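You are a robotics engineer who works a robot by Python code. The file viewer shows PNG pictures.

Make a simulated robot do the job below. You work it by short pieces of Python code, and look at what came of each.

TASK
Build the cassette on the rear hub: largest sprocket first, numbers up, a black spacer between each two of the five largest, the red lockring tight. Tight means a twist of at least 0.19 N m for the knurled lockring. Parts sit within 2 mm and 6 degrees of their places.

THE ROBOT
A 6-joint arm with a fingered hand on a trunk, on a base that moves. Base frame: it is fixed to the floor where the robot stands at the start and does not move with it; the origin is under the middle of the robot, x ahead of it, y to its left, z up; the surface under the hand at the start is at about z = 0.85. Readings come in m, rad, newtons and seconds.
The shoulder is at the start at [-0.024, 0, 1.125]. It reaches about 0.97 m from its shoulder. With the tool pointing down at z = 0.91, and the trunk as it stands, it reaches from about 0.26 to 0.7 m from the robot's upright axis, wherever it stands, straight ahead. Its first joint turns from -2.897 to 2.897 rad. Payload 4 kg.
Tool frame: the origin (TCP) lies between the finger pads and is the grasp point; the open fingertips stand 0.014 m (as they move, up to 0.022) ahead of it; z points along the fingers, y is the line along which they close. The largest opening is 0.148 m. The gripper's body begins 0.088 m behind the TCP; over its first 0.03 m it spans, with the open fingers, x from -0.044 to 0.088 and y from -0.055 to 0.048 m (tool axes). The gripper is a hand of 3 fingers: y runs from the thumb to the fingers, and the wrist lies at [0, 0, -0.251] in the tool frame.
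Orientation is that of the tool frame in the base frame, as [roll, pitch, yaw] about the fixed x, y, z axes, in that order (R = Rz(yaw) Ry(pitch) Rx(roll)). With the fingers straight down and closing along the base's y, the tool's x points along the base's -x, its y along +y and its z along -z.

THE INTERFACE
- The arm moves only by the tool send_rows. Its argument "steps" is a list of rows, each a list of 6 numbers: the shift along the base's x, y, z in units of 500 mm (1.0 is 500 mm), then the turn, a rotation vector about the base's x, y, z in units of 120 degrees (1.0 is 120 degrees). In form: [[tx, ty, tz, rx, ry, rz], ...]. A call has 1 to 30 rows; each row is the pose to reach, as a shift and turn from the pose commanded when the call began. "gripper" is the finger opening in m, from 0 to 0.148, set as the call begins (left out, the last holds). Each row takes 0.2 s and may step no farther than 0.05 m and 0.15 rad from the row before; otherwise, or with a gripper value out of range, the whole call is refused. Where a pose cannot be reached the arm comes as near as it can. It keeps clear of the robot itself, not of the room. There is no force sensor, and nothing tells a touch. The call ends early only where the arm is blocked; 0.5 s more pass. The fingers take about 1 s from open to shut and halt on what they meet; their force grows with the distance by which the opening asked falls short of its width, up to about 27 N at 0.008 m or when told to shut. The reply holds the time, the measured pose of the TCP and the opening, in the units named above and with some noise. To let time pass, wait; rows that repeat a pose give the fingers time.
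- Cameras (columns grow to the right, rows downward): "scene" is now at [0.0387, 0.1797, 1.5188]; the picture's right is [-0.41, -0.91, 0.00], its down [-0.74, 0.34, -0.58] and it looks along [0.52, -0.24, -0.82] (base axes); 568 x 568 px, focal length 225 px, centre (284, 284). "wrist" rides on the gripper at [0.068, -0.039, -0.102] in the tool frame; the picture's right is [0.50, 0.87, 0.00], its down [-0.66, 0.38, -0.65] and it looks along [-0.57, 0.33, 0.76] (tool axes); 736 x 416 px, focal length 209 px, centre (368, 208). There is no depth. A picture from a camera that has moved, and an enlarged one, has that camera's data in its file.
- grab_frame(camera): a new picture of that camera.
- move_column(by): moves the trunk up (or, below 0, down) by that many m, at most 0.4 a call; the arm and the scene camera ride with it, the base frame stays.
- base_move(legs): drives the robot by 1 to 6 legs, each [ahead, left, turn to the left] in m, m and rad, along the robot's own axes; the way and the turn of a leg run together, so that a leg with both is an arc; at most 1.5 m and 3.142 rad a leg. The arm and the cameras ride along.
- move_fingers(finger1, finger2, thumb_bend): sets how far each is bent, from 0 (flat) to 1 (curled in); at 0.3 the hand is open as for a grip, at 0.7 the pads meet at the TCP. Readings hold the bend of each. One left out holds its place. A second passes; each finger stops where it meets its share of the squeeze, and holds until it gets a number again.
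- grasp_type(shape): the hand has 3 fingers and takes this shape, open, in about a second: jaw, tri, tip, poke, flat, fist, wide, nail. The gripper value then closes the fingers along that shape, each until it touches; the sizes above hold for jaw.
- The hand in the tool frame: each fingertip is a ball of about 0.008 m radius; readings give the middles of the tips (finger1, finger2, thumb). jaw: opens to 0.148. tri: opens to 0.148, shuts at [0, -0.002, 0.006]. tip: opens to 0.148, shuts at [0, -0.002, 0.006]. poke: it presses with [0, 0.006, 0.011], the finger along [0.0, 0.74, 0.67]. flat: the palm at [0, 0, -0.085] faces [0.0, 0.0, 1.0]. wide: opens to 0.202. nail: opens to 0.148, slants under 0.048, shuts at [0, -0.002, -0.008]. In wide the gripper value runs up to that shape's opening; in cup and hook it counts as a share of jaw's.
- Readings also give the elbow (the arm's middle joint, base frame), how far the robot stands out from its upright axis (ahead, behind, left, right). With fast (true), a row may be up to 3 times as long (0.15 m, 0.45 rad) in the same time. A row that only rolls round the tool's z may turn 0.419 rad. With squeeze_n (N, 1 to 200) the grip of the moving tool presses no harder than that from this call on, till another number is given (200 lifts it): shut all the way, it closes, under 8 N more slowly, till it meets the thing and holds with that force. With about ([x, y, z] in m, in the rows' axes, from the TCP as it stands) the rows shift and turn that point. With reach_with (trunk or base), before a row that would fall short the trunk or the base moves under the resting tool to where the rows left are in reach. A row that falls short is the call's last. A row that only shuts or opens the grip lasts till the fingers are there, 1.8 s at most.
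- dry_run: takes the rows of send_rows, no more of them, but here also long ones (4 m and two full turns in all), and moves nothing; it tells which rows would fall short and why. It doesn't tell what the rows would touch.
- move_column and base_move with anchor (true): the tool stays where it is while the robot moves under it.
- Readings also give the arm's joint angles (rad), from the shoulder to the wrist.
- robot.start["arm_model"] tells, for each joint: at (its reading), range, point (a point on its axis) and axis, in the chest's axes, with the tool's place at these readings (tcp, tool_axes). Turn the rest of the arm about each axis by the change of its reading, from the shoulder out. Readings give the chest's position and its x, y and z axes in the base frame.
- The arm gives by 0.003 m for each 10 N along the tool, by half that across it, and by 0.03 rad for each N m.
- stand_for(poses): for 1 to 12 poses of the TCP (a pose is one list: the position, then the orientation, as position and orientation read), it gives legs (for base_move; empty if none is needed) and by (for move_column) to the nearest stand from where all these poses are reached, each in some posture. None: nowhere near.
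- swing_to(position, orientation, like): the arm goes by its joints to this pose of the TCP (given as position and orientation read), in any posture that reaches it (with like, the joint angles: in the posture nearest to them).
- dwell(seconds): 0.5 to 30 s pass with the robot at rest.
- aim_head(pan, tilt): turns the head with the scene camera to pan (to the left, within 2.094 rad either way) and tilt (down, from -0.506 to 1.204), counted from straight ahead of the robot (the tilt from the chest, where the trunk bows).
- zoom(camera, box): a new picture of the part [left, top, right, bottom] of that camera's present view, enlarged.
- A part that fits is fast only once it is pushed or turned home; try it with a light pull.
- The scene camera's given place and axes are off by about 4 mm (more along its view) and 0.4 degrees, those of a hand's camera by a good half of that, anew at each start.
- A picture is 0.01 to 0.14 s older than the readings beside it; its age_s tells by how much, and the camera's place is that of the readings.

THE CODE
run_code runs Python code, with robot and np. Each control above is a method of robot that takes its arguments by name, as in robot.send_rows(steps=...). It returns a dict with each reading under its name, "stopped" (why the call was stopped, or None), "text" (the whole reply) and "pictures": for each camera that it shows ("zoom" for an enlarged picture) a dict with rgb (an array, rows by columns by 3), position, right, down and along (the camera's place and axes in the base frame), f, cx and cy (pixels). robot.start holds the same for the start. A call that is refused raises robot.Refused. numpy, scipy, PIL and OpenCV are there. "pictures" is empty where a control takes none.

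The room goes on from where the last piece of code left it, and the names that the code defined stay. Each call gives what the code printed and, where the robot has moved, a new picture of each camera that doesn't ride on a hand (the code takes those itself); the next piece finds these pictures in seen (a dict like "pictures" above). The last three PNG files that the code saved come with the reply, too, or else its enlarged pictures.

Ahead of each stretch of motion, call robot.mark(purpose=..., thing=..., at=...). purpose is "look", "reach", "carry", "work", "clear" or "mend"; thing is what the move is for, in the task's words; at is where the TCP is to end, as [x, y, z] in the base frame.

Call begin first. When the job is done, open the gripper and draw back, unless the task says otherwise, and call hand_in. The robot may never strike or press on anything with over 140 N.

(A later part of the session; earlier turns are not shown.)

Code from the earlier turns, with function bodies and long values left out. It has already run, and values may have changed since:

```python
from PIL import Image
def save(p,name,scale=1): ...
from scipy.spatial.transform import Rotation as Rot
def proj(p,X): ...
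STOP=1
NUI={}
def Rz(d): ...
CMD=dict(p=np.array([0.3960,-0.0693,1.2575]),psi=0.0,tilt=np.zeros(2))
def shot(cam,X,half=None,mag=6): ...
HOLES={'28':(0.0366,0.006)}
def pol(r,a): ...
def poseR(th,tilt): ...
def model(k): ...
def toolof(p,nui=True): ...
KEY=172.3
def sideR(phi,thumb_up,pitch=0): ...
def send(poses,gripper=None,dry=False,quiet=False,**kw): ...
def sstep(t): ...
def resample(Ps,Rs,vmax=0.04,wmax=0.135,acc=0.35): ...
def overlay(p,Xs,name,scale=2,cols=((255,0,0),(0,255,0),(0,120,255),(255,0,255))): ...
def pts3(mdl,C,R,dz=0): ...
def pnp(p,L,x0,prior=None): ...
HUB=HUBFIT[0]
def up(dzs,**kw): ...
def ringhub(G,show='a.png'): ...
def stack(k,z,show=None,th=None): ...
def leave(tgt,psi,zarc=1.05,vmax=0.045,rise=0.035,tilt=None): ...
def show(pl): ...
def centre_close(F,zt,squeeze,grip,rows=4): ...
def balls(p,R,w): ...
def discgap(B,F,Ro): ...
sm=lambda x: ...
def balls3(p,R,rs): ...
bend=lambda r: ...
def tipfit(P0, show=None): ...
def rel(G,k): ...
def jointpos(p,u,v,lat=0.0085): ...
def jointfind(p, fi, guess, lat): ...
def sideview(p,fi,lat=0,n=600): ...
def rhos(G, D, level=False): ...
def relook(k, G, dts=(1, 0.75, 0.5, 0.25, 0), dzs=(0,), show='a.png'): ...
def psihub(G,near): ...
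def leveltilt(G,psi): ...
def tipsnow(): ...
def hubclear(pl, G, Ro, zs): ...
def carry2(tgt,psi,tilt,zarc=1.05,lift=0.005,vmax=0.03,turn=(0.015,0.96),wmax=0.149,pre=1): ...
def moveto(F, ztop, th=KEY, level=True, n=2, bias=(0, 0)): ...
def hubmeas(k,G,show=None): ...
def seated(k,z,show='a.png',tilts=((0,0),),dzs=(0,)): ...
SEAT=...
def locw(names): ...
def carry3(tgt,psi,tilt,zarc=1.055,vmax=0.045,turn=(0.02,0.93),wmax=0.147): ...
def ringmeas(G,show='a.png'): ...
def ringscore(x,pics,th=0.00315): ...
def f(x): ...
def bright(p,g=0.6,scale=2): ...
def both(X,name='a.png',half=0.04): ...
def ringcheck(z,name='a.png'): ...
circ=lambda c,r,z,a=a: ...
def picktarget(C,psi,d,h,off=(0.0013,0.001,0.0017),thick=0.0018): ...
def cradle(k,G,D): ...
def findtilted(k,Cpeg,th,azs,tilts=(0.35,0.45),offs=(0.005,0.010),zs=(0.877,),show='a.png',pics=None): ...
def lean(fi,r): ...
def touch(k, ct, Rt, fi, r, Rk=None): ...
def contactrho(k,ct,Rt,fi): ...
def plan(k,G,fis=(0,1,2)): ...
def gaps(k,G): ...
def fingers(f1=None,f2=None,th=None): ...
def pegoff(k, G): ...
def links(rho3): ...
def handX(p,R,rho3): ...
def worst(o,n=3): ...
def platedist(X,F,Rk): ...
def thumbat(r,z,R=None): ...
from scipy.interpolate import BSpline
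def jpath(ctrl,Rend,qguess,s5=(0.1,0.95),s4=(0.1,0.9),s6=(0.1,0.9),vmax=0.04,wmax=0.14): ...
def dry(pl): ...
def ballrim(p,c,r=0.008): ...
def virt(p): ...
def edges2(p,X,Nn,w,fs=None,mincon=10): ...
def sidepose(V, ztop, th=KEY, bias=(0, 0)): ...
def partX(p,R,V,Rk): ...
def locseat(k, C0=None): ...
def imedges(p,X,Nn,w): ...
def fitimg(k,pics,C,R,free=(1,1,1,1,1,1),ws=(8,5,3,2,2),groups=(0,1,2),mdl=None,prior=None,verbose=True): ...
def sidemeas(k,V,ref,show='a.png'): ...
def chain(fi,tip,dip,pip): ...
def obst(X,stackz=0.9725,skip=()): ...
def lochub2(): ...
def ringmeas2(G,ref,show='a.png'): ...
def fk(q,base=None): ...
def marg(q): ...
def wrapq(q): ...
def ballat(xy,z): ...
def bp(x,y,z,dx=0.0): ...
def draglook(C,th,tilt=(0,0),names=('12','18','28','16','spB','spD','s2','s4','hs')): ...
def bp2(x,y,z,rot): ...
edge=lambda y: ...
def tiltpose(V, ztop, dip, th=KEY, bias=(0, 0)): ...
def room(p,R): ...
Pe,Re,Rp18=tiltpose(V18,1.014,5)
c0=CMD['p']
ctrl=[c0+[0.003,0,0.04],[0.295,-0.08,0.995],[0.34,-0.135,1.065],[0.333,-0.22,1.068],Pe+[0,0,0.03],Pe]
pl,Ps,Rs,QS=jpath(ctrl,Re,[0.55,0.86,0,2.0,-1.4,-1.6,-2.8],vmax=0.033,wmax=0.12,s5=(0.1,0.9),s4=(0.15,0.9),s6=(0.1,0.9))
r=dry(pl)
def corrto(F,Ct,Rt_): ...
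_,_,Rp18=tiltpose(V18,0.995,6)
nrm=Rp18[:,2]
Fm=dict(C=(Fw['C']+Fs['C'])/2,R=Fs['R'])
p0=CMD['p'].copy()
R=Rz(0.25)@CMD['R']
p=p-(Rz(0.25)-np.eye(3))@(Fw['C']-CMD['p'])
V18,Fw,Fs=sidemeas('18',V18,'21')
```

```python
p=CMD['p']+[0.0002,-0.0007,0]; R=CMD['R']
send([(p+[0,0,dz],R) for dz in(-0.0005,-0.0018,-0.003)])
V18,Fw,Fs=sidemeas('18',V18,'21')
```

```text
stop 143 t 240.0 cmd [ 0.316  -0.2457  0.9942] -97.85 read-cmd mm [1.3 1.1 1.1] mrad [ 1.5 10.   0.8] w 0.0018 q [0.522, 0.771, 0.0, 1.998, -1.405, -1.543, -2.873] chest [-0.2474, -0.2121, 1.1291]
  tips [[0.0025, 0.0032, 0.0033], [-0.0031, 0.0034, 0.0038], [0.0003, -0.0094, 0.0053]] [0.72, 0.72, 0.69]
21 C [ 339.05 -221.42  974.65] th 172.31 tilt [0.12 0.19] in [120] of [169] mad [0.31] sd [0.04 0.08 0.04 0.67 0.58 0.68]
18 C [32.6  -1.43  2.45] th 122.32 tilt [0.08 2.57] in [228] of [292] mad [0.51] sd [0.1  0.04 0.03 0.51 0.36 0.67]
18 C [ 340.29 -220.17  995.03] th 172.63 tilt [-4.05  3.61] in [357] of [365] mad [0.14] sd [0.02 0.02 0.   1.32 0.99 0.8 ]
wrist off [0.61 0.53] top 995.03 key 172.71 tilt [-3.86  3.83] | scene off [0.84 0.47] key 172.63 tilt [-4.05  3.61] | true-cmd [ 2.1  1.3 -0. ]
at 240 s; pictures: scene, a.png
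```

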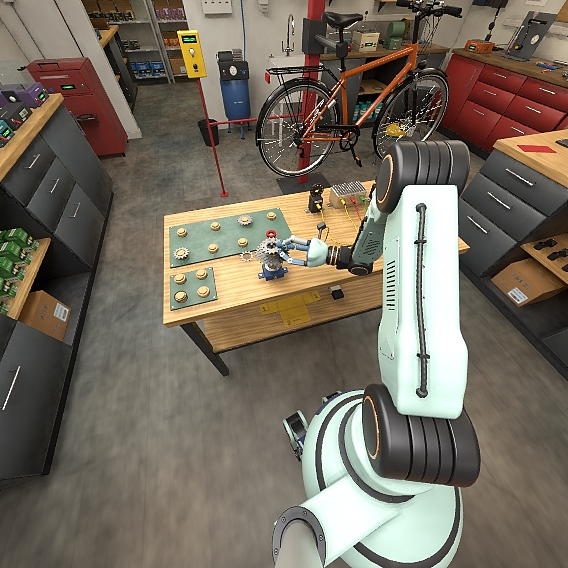

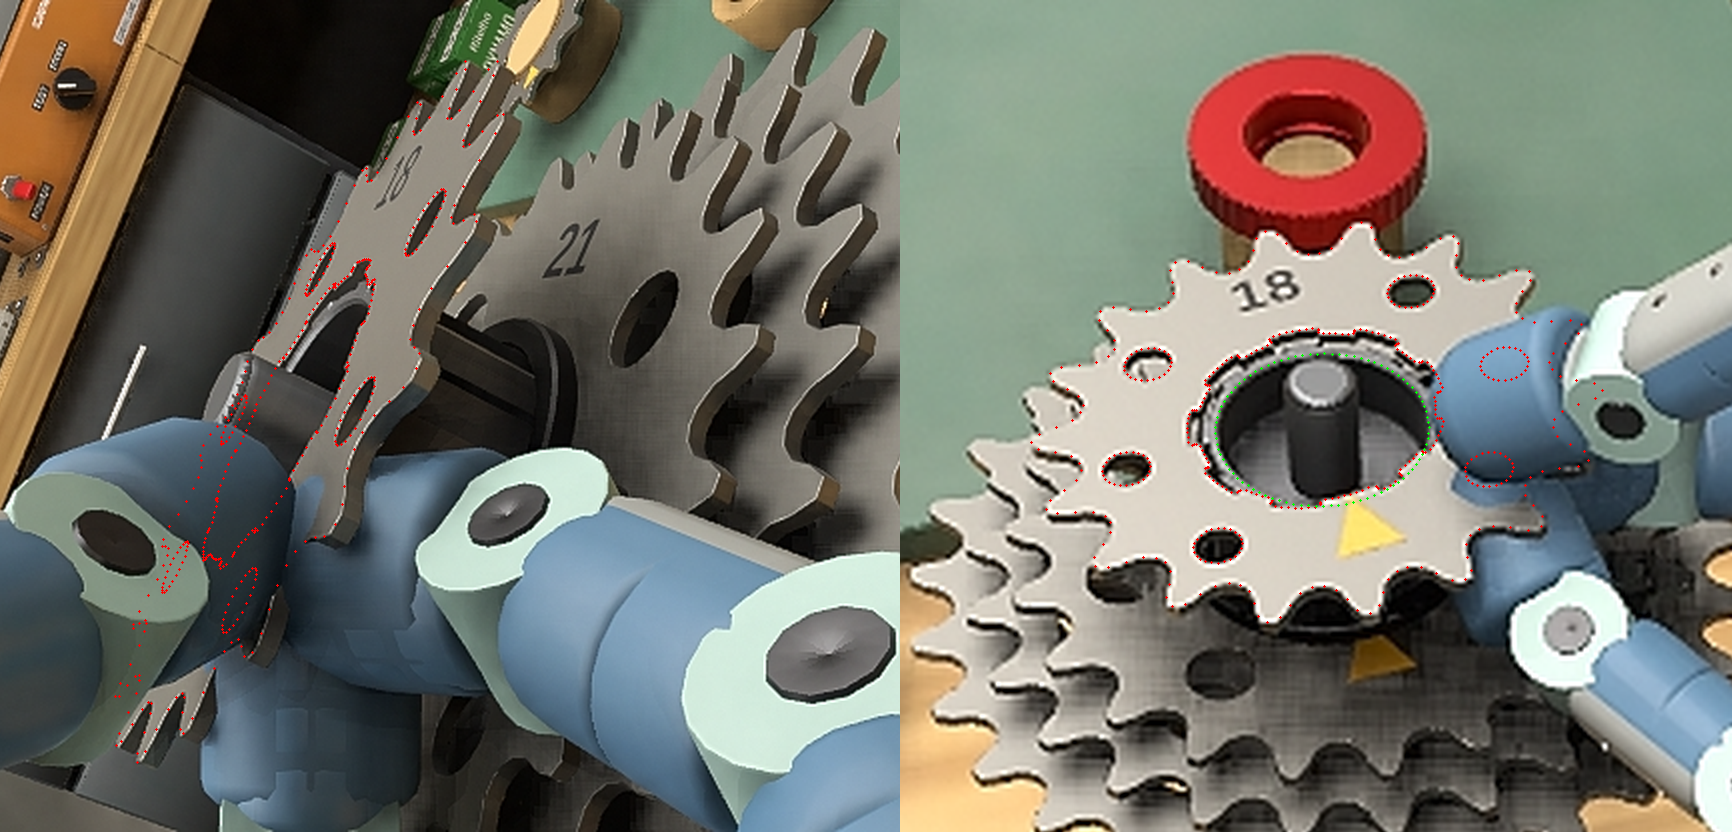

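```python
p=CMD['p']+[-0.0005,-0.0005,0]; R=CMD['R']
send([(p+[0,0,dz],R) for dz in(0,-0.0006,-0.0016,-0.0026,-0.0032)])
V18,Fw,Fs=sidemeas('18',V18,'21')
```

```text
stop 144 t 241.3 cmd [ 0.3155 -0.2462  0.991 ] -97.85 read-cmd mm [0.6 1.  1.7] mrad [ 1.5 10.   0.8] w 0.0015 q [0.524, 0.78, 0.0, 1.997, -1.407, -1.545, -2.878] chest [-0.2474, -0.2121, 1.1291]
  tips [[0.0003, 0.0033, 0.0015], [-0.0038, 0.0007, 0.004], [0.0003, -0.0045, 0.0034]] [0.73, 0.72, 0.7]
21 C [ 341.42 -215.36  970.85] th 172.73 tilt [ 0.44 -0.49] in [33] of [89] mad [1.52] sd [0.06 0.18 0.08 1.18 1.07 1.31]
18 C [31.41 -1.21  2.52] th 121.64 tilt [-0.4  3.9] in [65] of [169] mad [1.13] sd [0.16 0.08 0.05 0.85 0.69 1.28]
18 C [ 338.71 -227.27  996.04] th 174.94 tilt [2.6  0.62] in [66] of [180] mad [1.09] sd [0.05 0.04 0.   2.94 3.24 2.32]
wrist off [-2.68 -6.66] top 996.04 key 172.03 tilt [-5.27  4.13] | scene off [-0.74 -6.63] key 174.94 tilt [2.6  0.62] | true-cmd [ 0.2 -4.6  4. ]
at 241 s; pictures: scene, a.png
```

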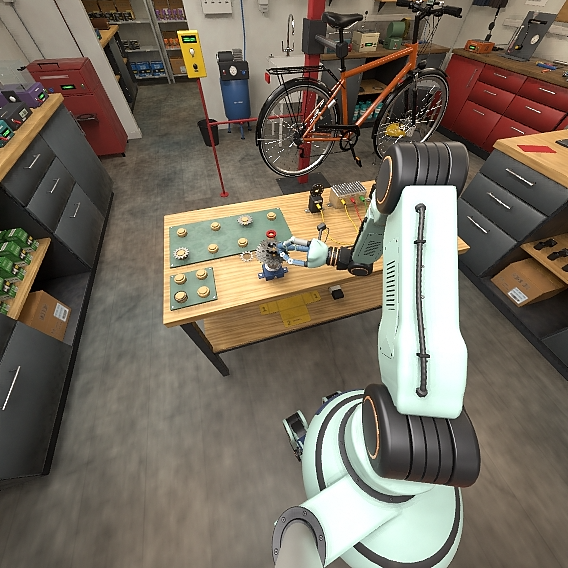

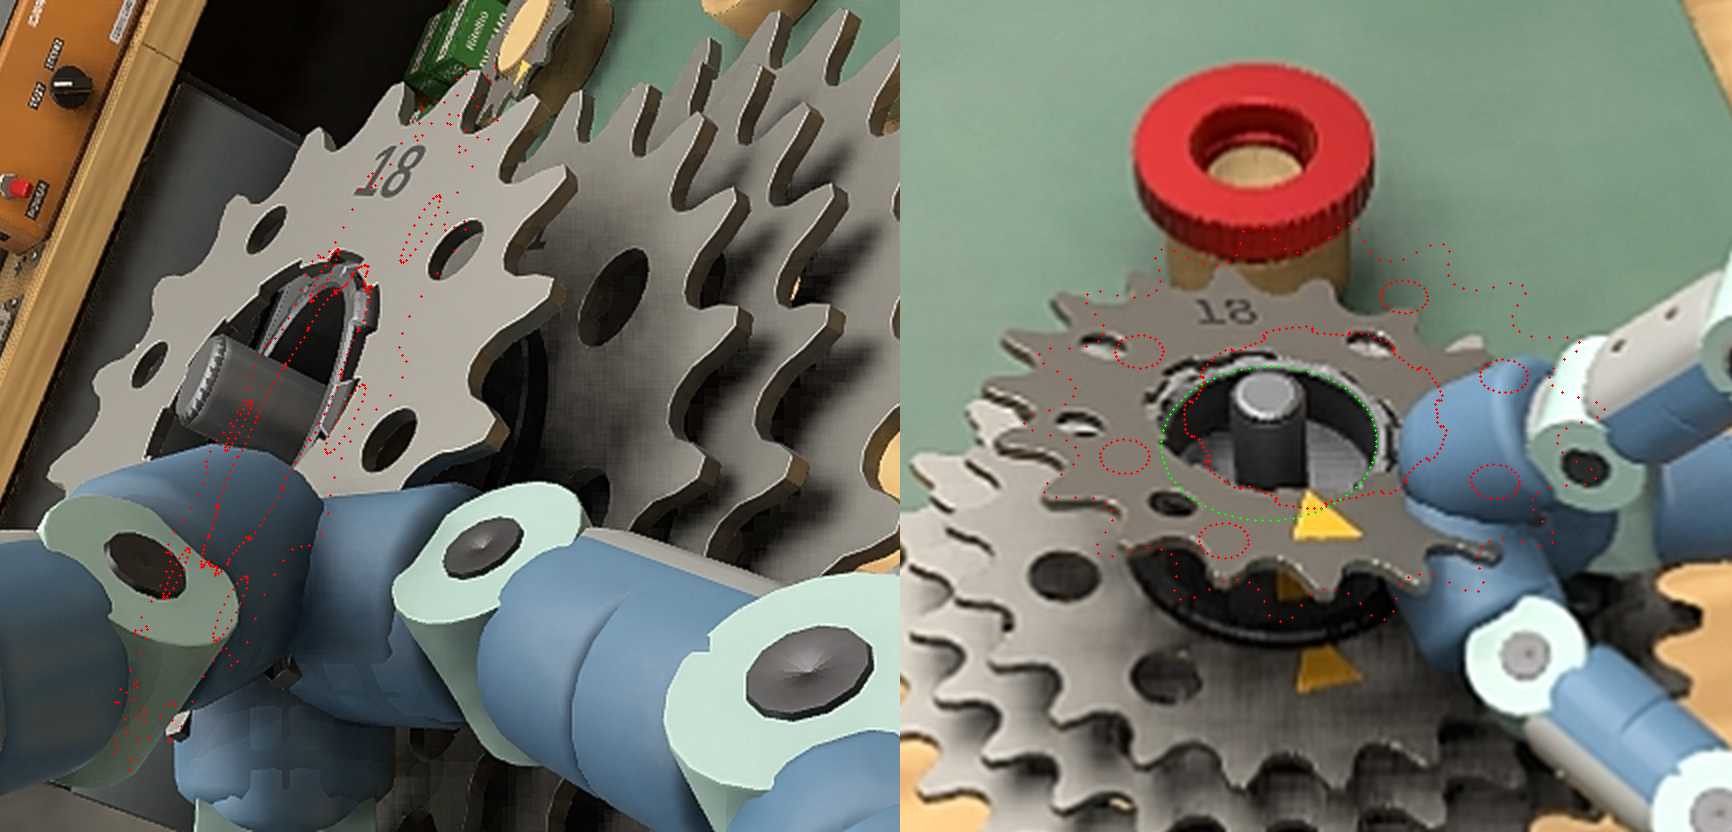

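```python
NUI.pop(('wrist',STOP),None)
pw=shot('wrist',np.r_[HUB,0.992],0.05); ps=shot('scene',np.r_[HUB,0.992],0.045)
save(pw,'a.png',2); u,v=proj(ps,np.r_[HUB,0.992])[0]; u0,v0=int(u)-120,int(v)-100
Image.fromarray(ps['rgb'][v0:v0+200,u0:u0+260]).resize((1300,1000),Image.LANCZOS).save('b.png'); print(u0,v0)
```

```text
163 184
at 241 s; pictures: a.png, b.png
```

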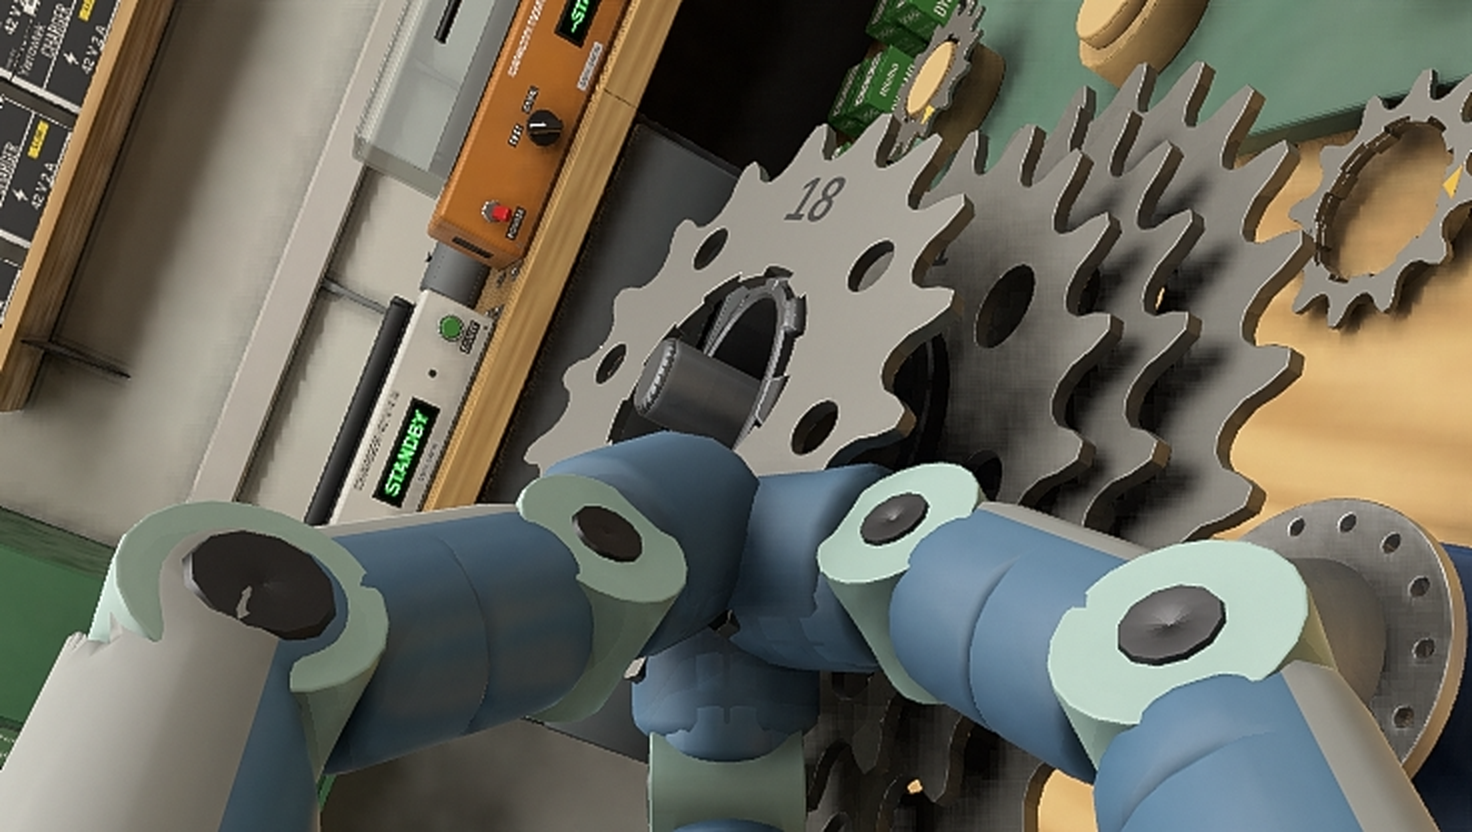

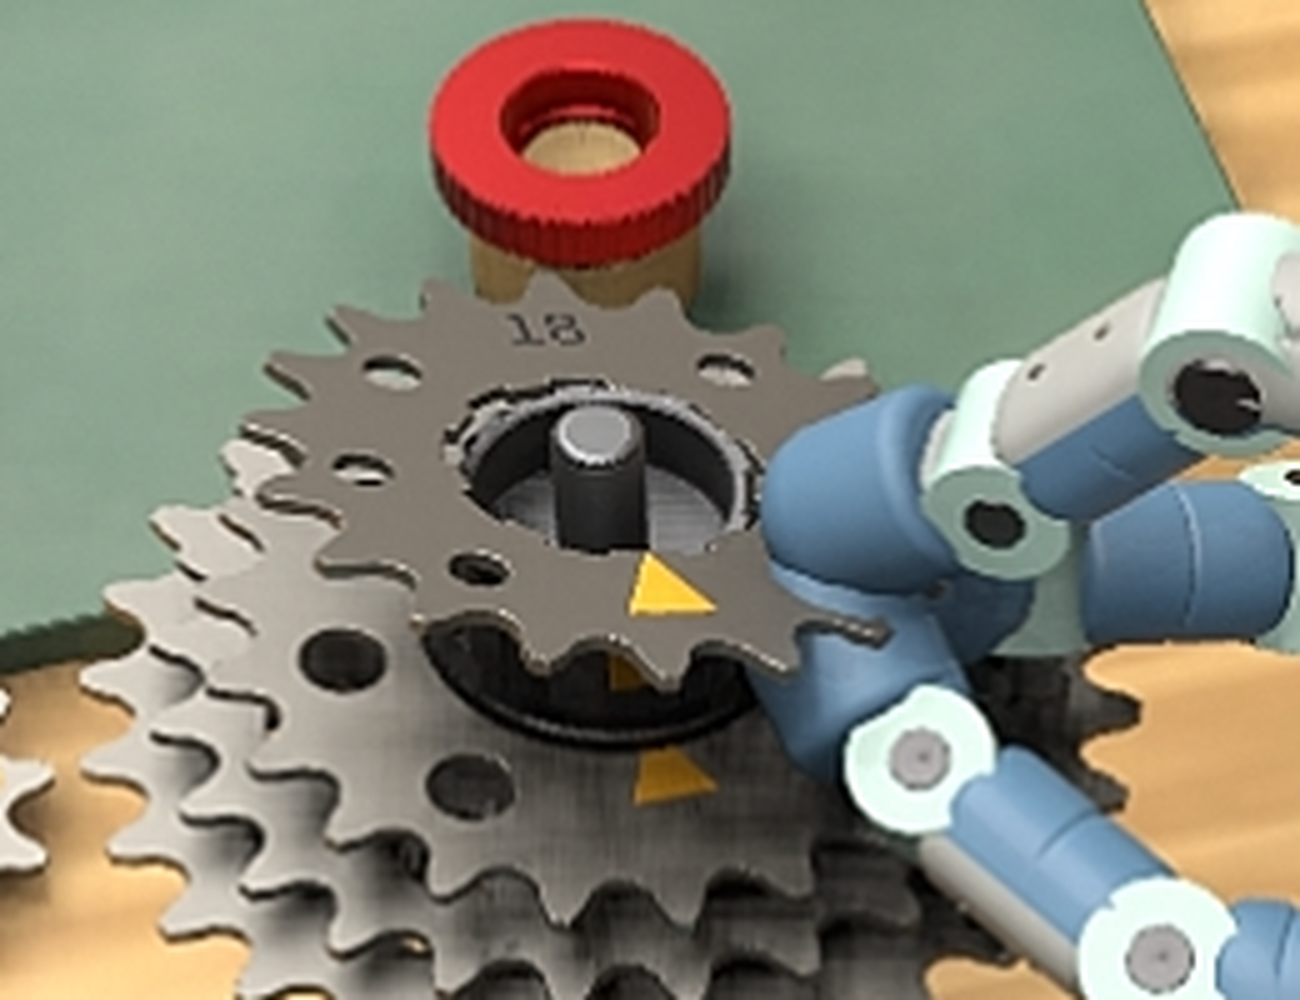

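```python
r_=HOLES['18'][0]
x=pnp(ps,[(pol(r_,a),(u0+u/5,v0+v/5)) for a,u,v in((135,726,369),(225,392,368),(270,361,470),(315,478,569))],np.r_[HUB,0.996,np.radians(172),0.1,0.2],np.array([.001,.001,.005,.2,.5,.5]))
F=fitimg('18',[ps],x[:3],poseR(np.degrees(x[3]),x[4:]),free=(1,1,0,1,1,1),ws=(4,3,2))
Fr=fitimg('21',[pw],SEAT['21']['C'],Rz(KEY),groups=(1,2),ws=(10,7,5,3,2,2),free=(1,1,1,0,0,0))
Fr=fitimg('24',[pw],SEAT['24']['C']+Fr['C']-SEAT['21']['C'],Rz(KEY),groups=(1,),ws=(6,4,3,2,2),free=(1,1,1,0,0,0)); d=SEAT['24']['C']-Fr['C']; print('d',d*1000)
x=pnp(pw,[(pol(r_,a),(u/2,v/2)) for a,u,v in((135,871,266),(90,814,427),(225,711,247),(270,610,364))],np.r_[F['C'],np.radians(F['th']),F['tilt']],np.array([.003,.003,.003,.1,.1,.1]))
Fw=fitimg('18',[pw],x[:3],poseR(np.degrees(x[3]),x[4:]),ws=(6,4,3,2,2)); n=Fw['R'][:,2]
print('off',(Fw['C']+d)[:2]*1000-HUB*1000,'z',(Fw['C']+d)[2],'tilt',np.degrees(np.arccos(n[2])),'low az',np.degrees(np.arctan2(n[1],n[0])))
t,R=toolof(pw); tp=t+tipsnow()@R.T; print('tips in part frame',np.round((tp-Fw['C'])@Fw['R']*1000,1),np.round(np.linalg.norm(((tp-Fw['C'])@Fw['R'])[:,:2],axis=1)*1000,1))
print('untilted key',np.degrees((Rot.from_rotvec(np.cross(n,[0,0,1.])/np.linalg.norm(np.cross(n,[0,0,1.]))*np.arccos(n[2]))*Rot.from_matrix(Fw['R'])).as_rotvec()))
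overlay(pw,[pts3(model('18'),Fw['C'],Fw['R']),np.concatenate([ballrim(pw,c) for c in tp])],'a.png')
```

```text
pnp [ 0.3393 -0.2212  0.9971] [171.2127  14.5697   6.965 ] [-0.2 -0.1 -0.   0.3  0.2 -0.3 -0.3  0.2 -0.2 -0.5  0.2 -0.1  0.3 -0.2]
18 C [ 339.1  -221.24  997.09] th 172.57 tilt [14.2   7.37] in [309] of [357] mad [0.24] sd [0.02 0.02 0.   1.19 1.01 0.9 ]
21 C [ 339.89 -221.18  973.8 ] th 172.3 tilt [-0.  0.] in [33] of [98] mad [1.45] sd [0.05 0.14 0.08 0.   0.   0.  ]
24 C [ 339.37 -221.06  969.49] th 172.3 tilt [-0.  0.] in [56] of [86] mad [0.46] sd [0.05 0.1  0.06 0.   0.   0.  ]
d [-0.2151  0.359  -1.9944]
pnp [ 0.3401 -0.2219  0.9982] [171.3994  14.3918   7.5922] [ 0.1 -0.3  0.   0.2 -0.3  0.6  0.2 -0.5  0.3 -0.2  0.4 -0.2  0.   0. ]
18 C [ 340.12 -221.5   997.97] th 172.53 tilt [14.23  7.36] in [296] of [326] mad [0.3] sd [0.03 0.1  0.03 0.52 0.6  0.51]
off [ 0.4598 -0.4899] z 0.9959798459754848 tilt 16.236493684248472 low az -62.63456829285725
tips in part frame [[16.3 27.6 -5. ]
 [18.8 22.8 -3.9]
 [16.4 23.9  2.2]] [32.  29.5 29. ]
untilted key [ -0.       0.     171.4255]
at 241 s; pictures: a.png
```

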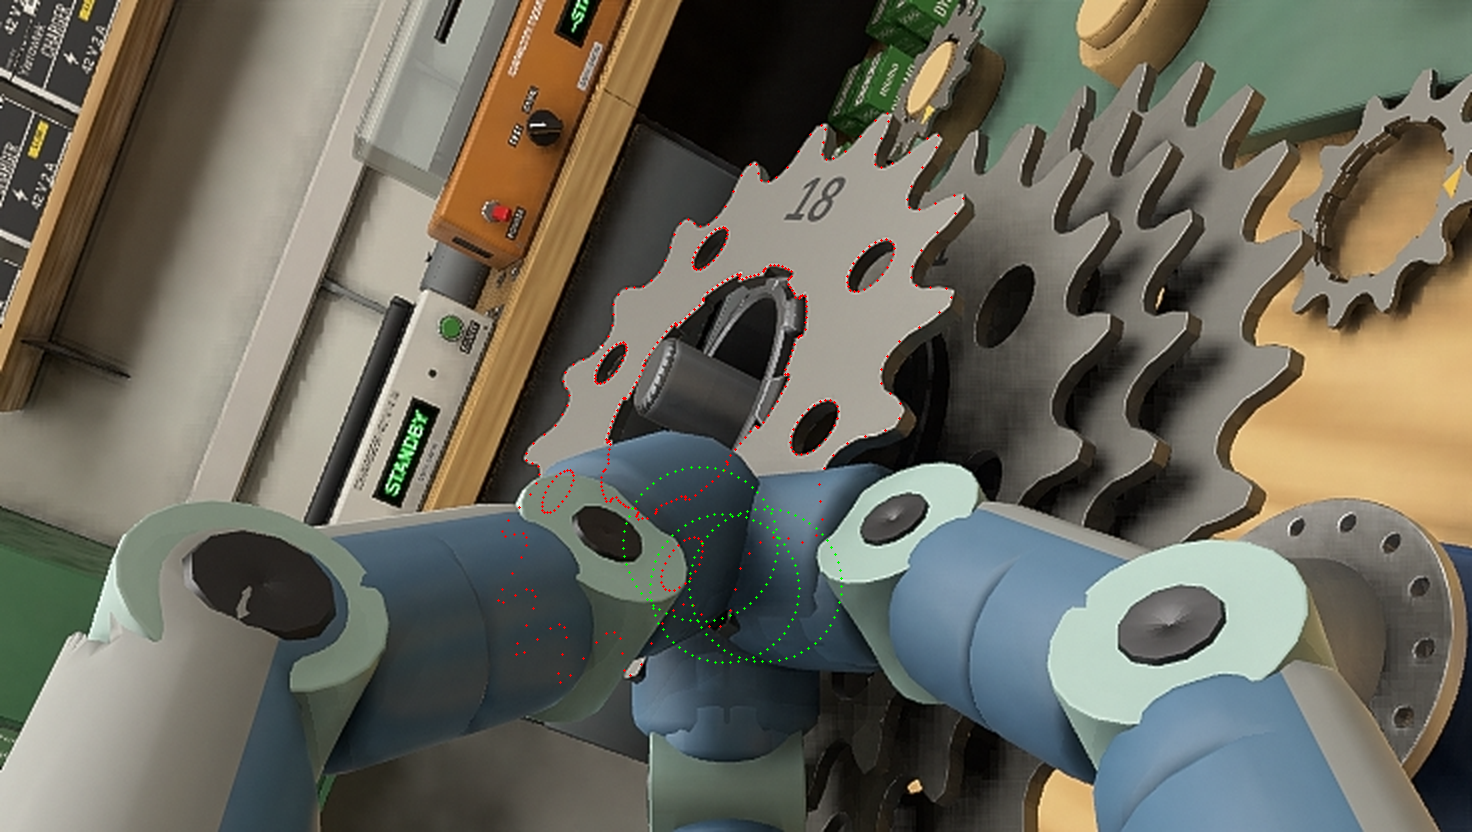

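```python
robot.mark(purpose='mend',thing='18-tooth sprocket (tipped on the freehub)',at=[float(x) for x in CMD['p']])
send([(CMD['p']+[0,0,0.0005],CMD['R'])],gripper=0.011)
def hubpics(z=0.99):
    pw=shot('wrist',np.r_[HUB,z],0.05); ps=shot('scene',np.r_[HUB,z],0.045)
    save(pw,'a.png',2); u,v=proj(ps,np.r_[HUB,z])[0]; u0,v0=int(u)-130,int(v)-100
    Image.fromarray(ps['rgb'][v0:v0+200,u0:u0+260]).resize((1300,1000),Image.LANCZOS).save('b.png'); return pw,ps,u0,v0
pw,ps,u0,v0=hubpics()
```

```text
stop 145 t 242.5 cmd [ 0.3155 -0.2462  0.9915] -97.85 read-cmd mm [0.2 0.9 1.6] mrad [ 1.5 10.   0.8] w 0.0088 q [0.524, 0.778, 0.0, 1.997, -1.407, -1.545, -2.878] chest [-0.2475, -0.2121, 1.1291]
  tips [[0.0033, 0.0046, 0.0028], [-0.0086, 0.0029, 0.005], [0.0003, -0.0083, 0.0039]] [0.72, 0.7, 0.68]
at 243 s; pictures: scene, a.png, b.png
```

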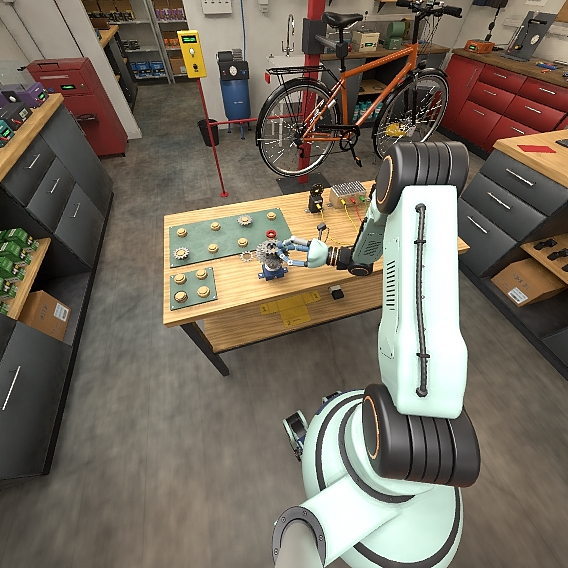

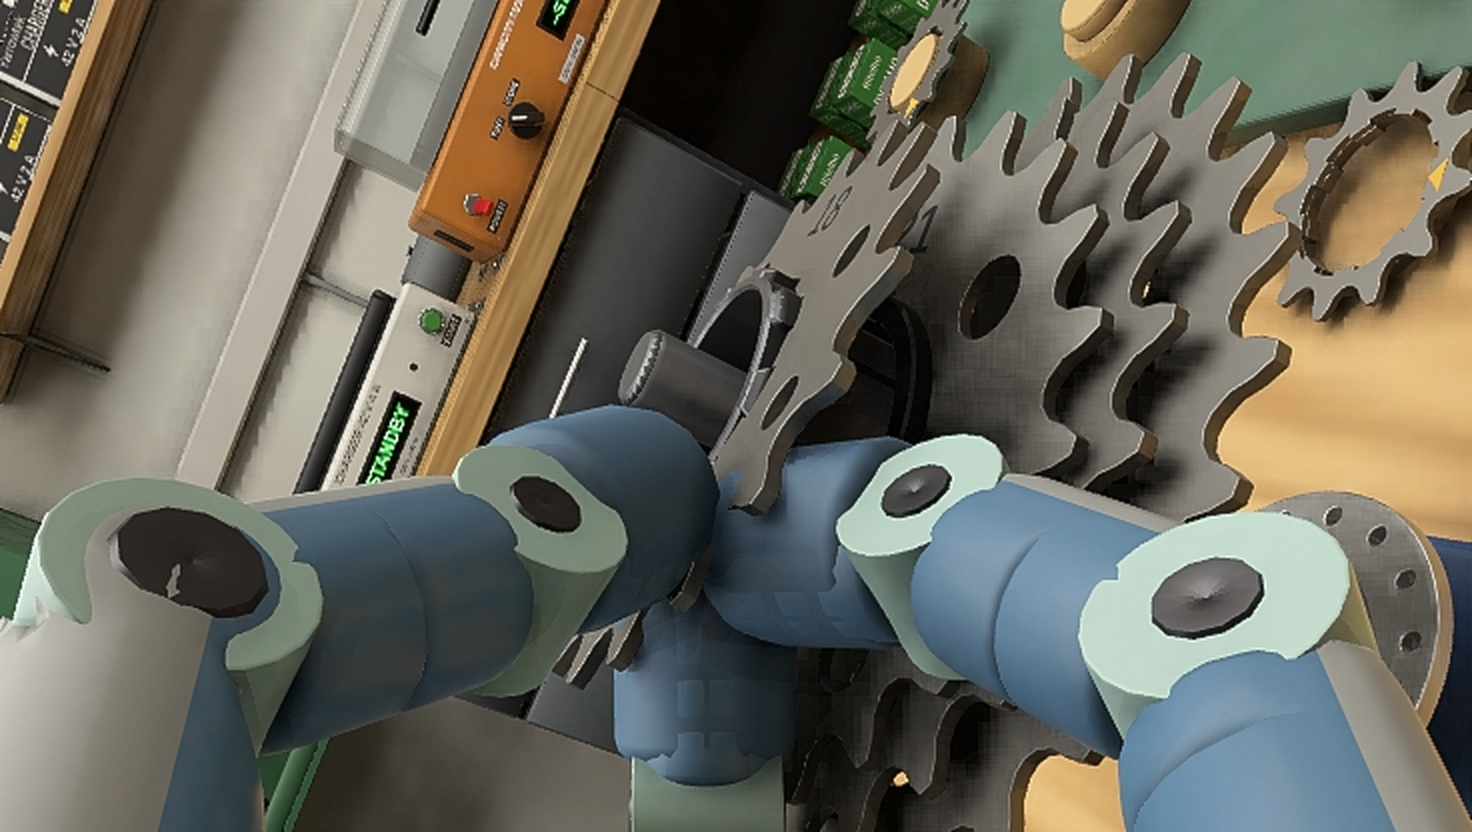

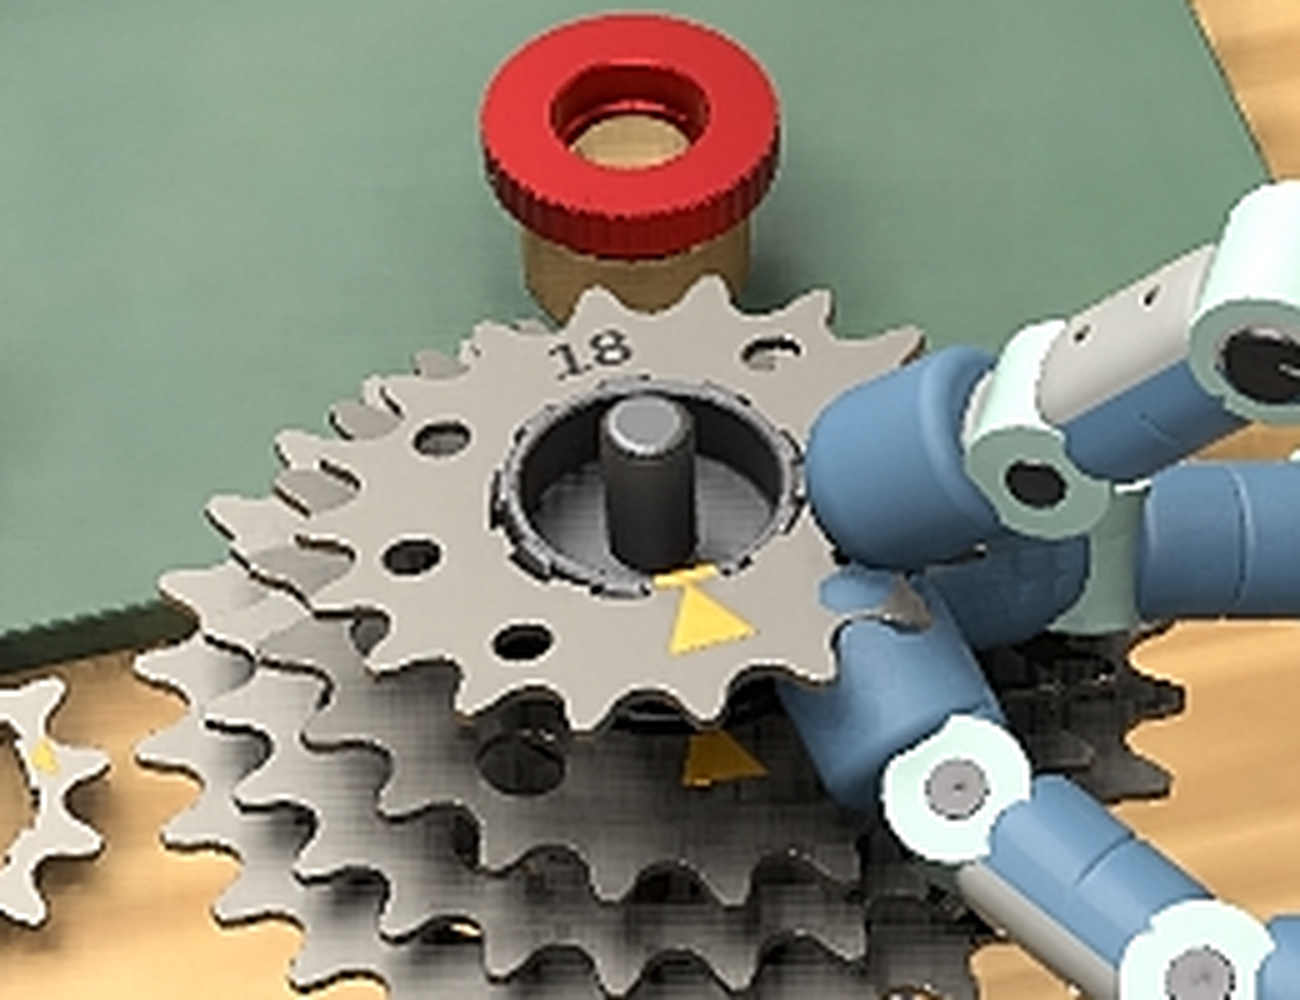

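```python
p=CMD['p'].copy(); R=CMD['R']; e=np.r_[pol(1,229.5),0]
robot.mark(purpose='clear',thing='18-tooth sprocket',at=[float(x) for x in p+e*0.045+[0,0,0.004]])
send([(p+e*s+[0,0,dz],R) for s,dz in((0.0,0.0003),(0.001,0.0006),(0.005,0.0008),(0.014,0.001),(0.028,0.002),(0.040,0.003),(0.045,0.004))],gripper=0.018)
pw,ps,u0,v0=hubpics(0.98)
overlay(pw,[pts3(model('18'),np.r_[HUB,0.9779],Rz(KEY))],'a.png')
```

```text
stop 146 t 244.5 cmd [ 0.2863 -0.2804  0.9955] -97.85 read-cmd mm [ 1.6 -1.   1.2] mrad [ 1.5 10.   0.8] w 0.0169 q [0.625, 0.771, 0.0, 2.016, -1.501, -1.581, -2.887] chest [-0.2475, -0.2121, 1.1291]
  tips [[0.0146, 0.0085, 0.0076], [-0.0148, 0.0097, 0.0055], [0.0, -0.0165, 0.0059]] [0.65, 0.65, 0.65]
at 245 s; pictures: scene, b.png, a.png
```

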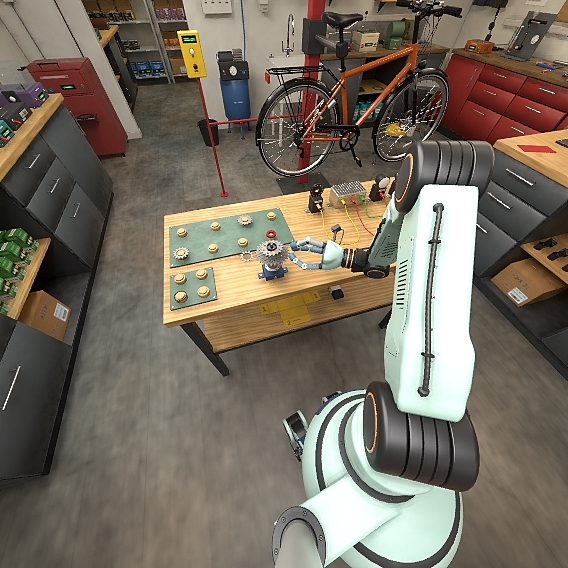

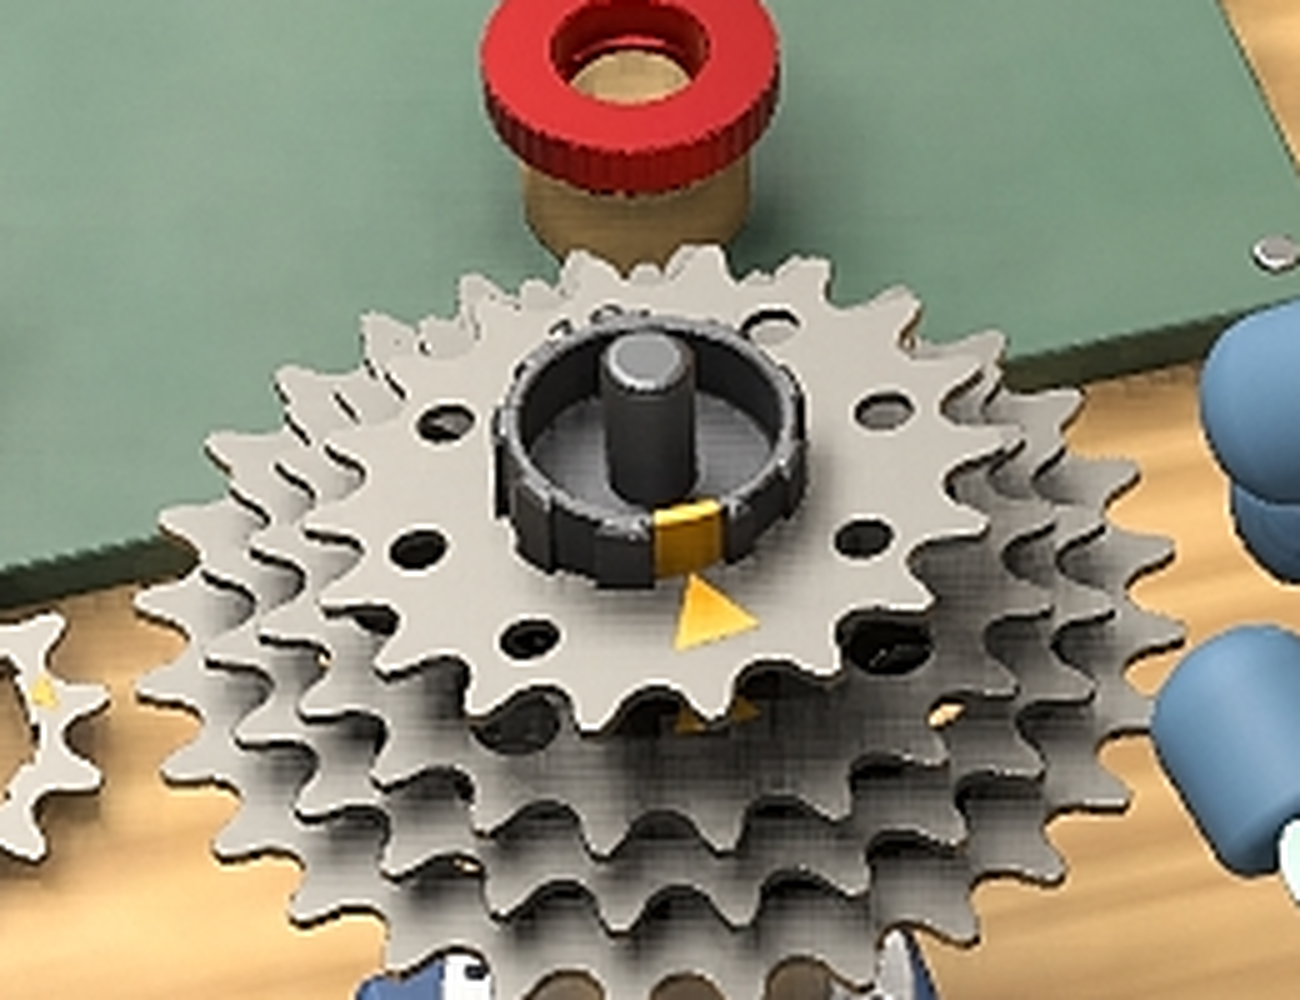

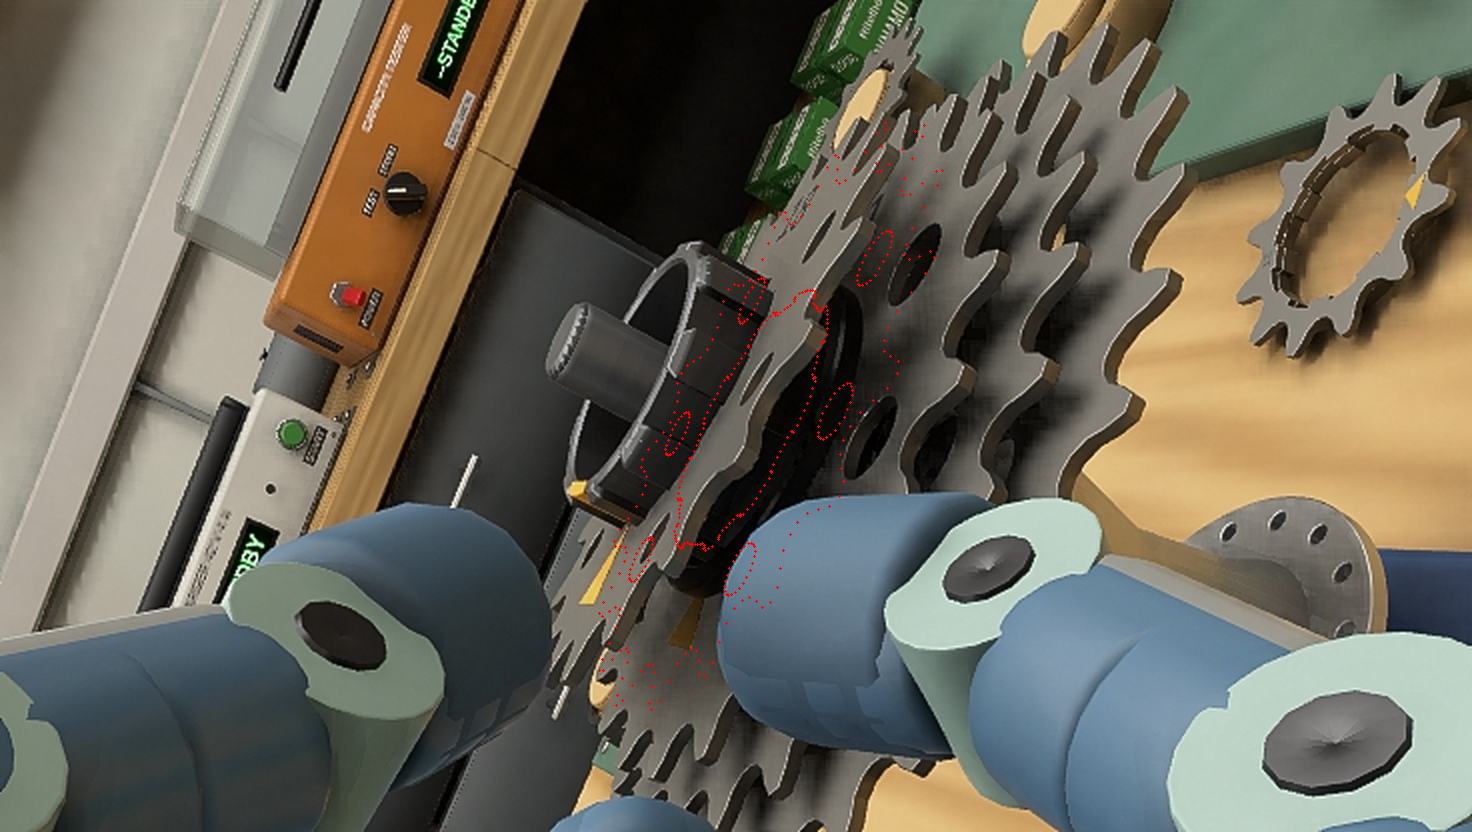

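```python
x=pnp(ps,[(pol(r_,a),(u0+u/5,v0+v/5)) for a,u,v in((135,771,325),(90,884,410),(45,864,538),(225,446,423),(270,418,549),(315,529,639))],np.r_[HUB,0.985,np.radians(172),-0.1,0.1],np.array([.0005,.0005,.01,.2,.5,.5]))
C18=fitimg('18',[ps,pw],x[:3],poseR(np.degrees(x[3]),x[4:]),groups=(1,2),ws=(5,4,3,2)); n=C18['R'][:,2]
Cs_=fitimg('18',[ps],x[:3],poseR(np.degrees(x[3]),x[4:]),groups=(1,2),ws=(4,3,2),free=(1,1,0,1,1,1)); n=Cs_['R'][:,2]
print('tilt',np.degrees(np.arccos(n[2])),'high az',np.degrees(np.arctan2(-n[1],-n[0])))
```

```text
pnp [ 0.3394 -0.2206  0.9839] [172.3371  -5.5086   6.1649] [-0.1  0.1 -0.  -0.  -0.1  0.   0.1 -0.2  0.1  0.1  0.1 -0.  -0.   0.1 -0.1  0.   0.   0. ]
18 C [ 338.28 -220.18  984.93] th 172.36 tilt [-4.86  6.33] in [285, 181] of [305, 253] mad [0.17, 0.45] sd [0.02 0.02 0.01 0.38 0.39 0.56]
18 C [ 339.29 -220.56  983.86] th 172.22 tilt [-5.2   6.17] in [287] of [305] mad [0.14] sd [0.02 0.02 0.   1.23 1.03 0.86]
tilt 8.101253505806618 high az -139.86448874606546
at 245 s; pictures: none, as the robot has not moved
```

```python
SEAT['18']=dict(C=np.r_[HUB,0.9779],th=KEY,tilt=np.zeros(2))
Rq=sideR(43,True,-30); bm=np.array([0,0.012,0.006]); off=np.array([0.0015,0.0005,0.0003])
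def pressat(s,z): return np.r_[HUB+pol(s,221),z]-Rq@bm-off
from scipy.spatial.transform import Slerp
c0=CMD['p']; P=np.array([c0,c0+[0.002,0.002,0.025],pressat(0.040,1.02),pressat(0.023,1.014),pressat(0.0225,1.003),pressat(0.0225,1.0)])
U=np.linspace(0,1,101); Ps=BSpline(np.r_[np.zeros(3),np.linspace(0,1,4),np.ones(3)],P,3)(U); Rs=Slerp([0,1],Rot.from_matrix([CMD['R'],Rq]))(sstep(U/0.7)).as_matrix()
pl=resample(Ps,Rs,vmax=0.02,wmax=0.12)+[(pressat(0.0225,z),Rq) for z in(0.9975,0.995,0.993,0.9915)]
for p,R in pl:
    X=handX(p,R,[0.024]*3); print(np.round(p,4),'hub',obst(X)['hub'],'18',round(platedist(X,Cs_,0.0366).min()*1000,1))
r=dry(pl); print(r)
```

```text
[ 0.2872 -0.2793  1.0028] hub 24.4 18 30.9
[ 0.2907 -0.2743  1.0151] hub 30.6 18 28.3
[ 0.2988 -0.2624  1.0257] hub 31.2 18 24.0
[ 0.3062 -0.2519  1.0292] hub 28.9 18 21.2
[ 0.3121 -0.2445  1.0298] hub 24.0 18 20.1
[ 0.3174 -0.239   1.0275] hub 19.1 18 17.8
[ 0.3212 -0.2356  1.0186] hub 10.2 18 9.1
[ 0.3216 -0.2354  1.0131] hub 6.8 18 3.6
[ 0.3216 -0.2354  1.0106] hub 5.9 18 1.1
[ 0.3216 -0.2354  1.0081] hub 5.4 18 -1.4
[ 0.3216 -0.2354  1.0061] hub 5.3 18 -3.4
[ 0.3216 -0.2354  1.0046] hub 4.9 18 -4.9
every row is in reach
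at 245 s; pictures: scene
```

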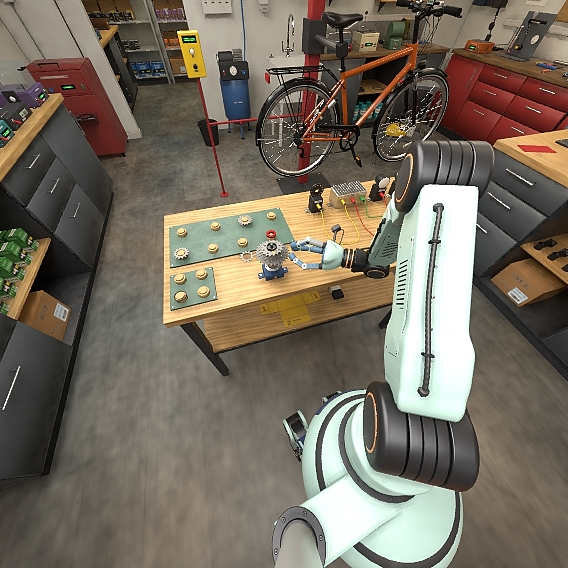

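```python
robot.mark(purpose='mend',thing='18-tooth sprocket (cocked): press it level',at=[float(x) for x in pl[-1][0]])
send(pl,gripper=0.032)
pw,ps,u0,v0=hubpics(0.98)
Fw=fitimg('18',[pw],np.r_[HUB,0.9785],Rz(KEY),groups=(1,2),ws=(12,8,5,3,2)); Fr=fitimg('21',[pw],np.r_[Fw['C'][:2],Fw['C'][2]-0.005],Rz(KEY),groups=(1,2),ws=(6,4,3,2))
print('step',(Fw['C'][2]-Fr['C'][2])*1000); overlay(pw,[pts3(model('18'),Fw['C'],Fw['R'])],'a.png')
```

```text
stop 147 t 247.1 cmd [ 0.3216 -0.2354  1.0046] -97.85 read-cmd mm [0.1 0.2 0.9] mrad [ 2.6  4.6 -1.7] w 0.0302 q [0.421, 0.433, 0.0, 2.122, -1.457, -0.977, -2.588] chest [-0.2474, -0.2121, 1.1291]
  tips [[0.0218, 0.0125, 0.0072], [-0.0212, 0.0124, 0.0055], [0.0001, -0.0243, 0.0067]] [0.61, 0.61, 0.62]
18 C [ 338.83 -221.21  978.64] th 172.02 tilt [ 0.04 -0.  ] in [168] of [198] mad [0.2] sd [0.01 0.05 0.05 0.74 0.79 0.5 ]
21 C [ 339.2  -220.97  973.49] th 171.87 tilt [-0.04  0.02] in [119] of [173] mad [0.34] sd [0.02 0.04 0.05 0.75 0.88 0.55]
step 5.1574804080336545
at 247 s; pictures: scene, b.png, a.png
```

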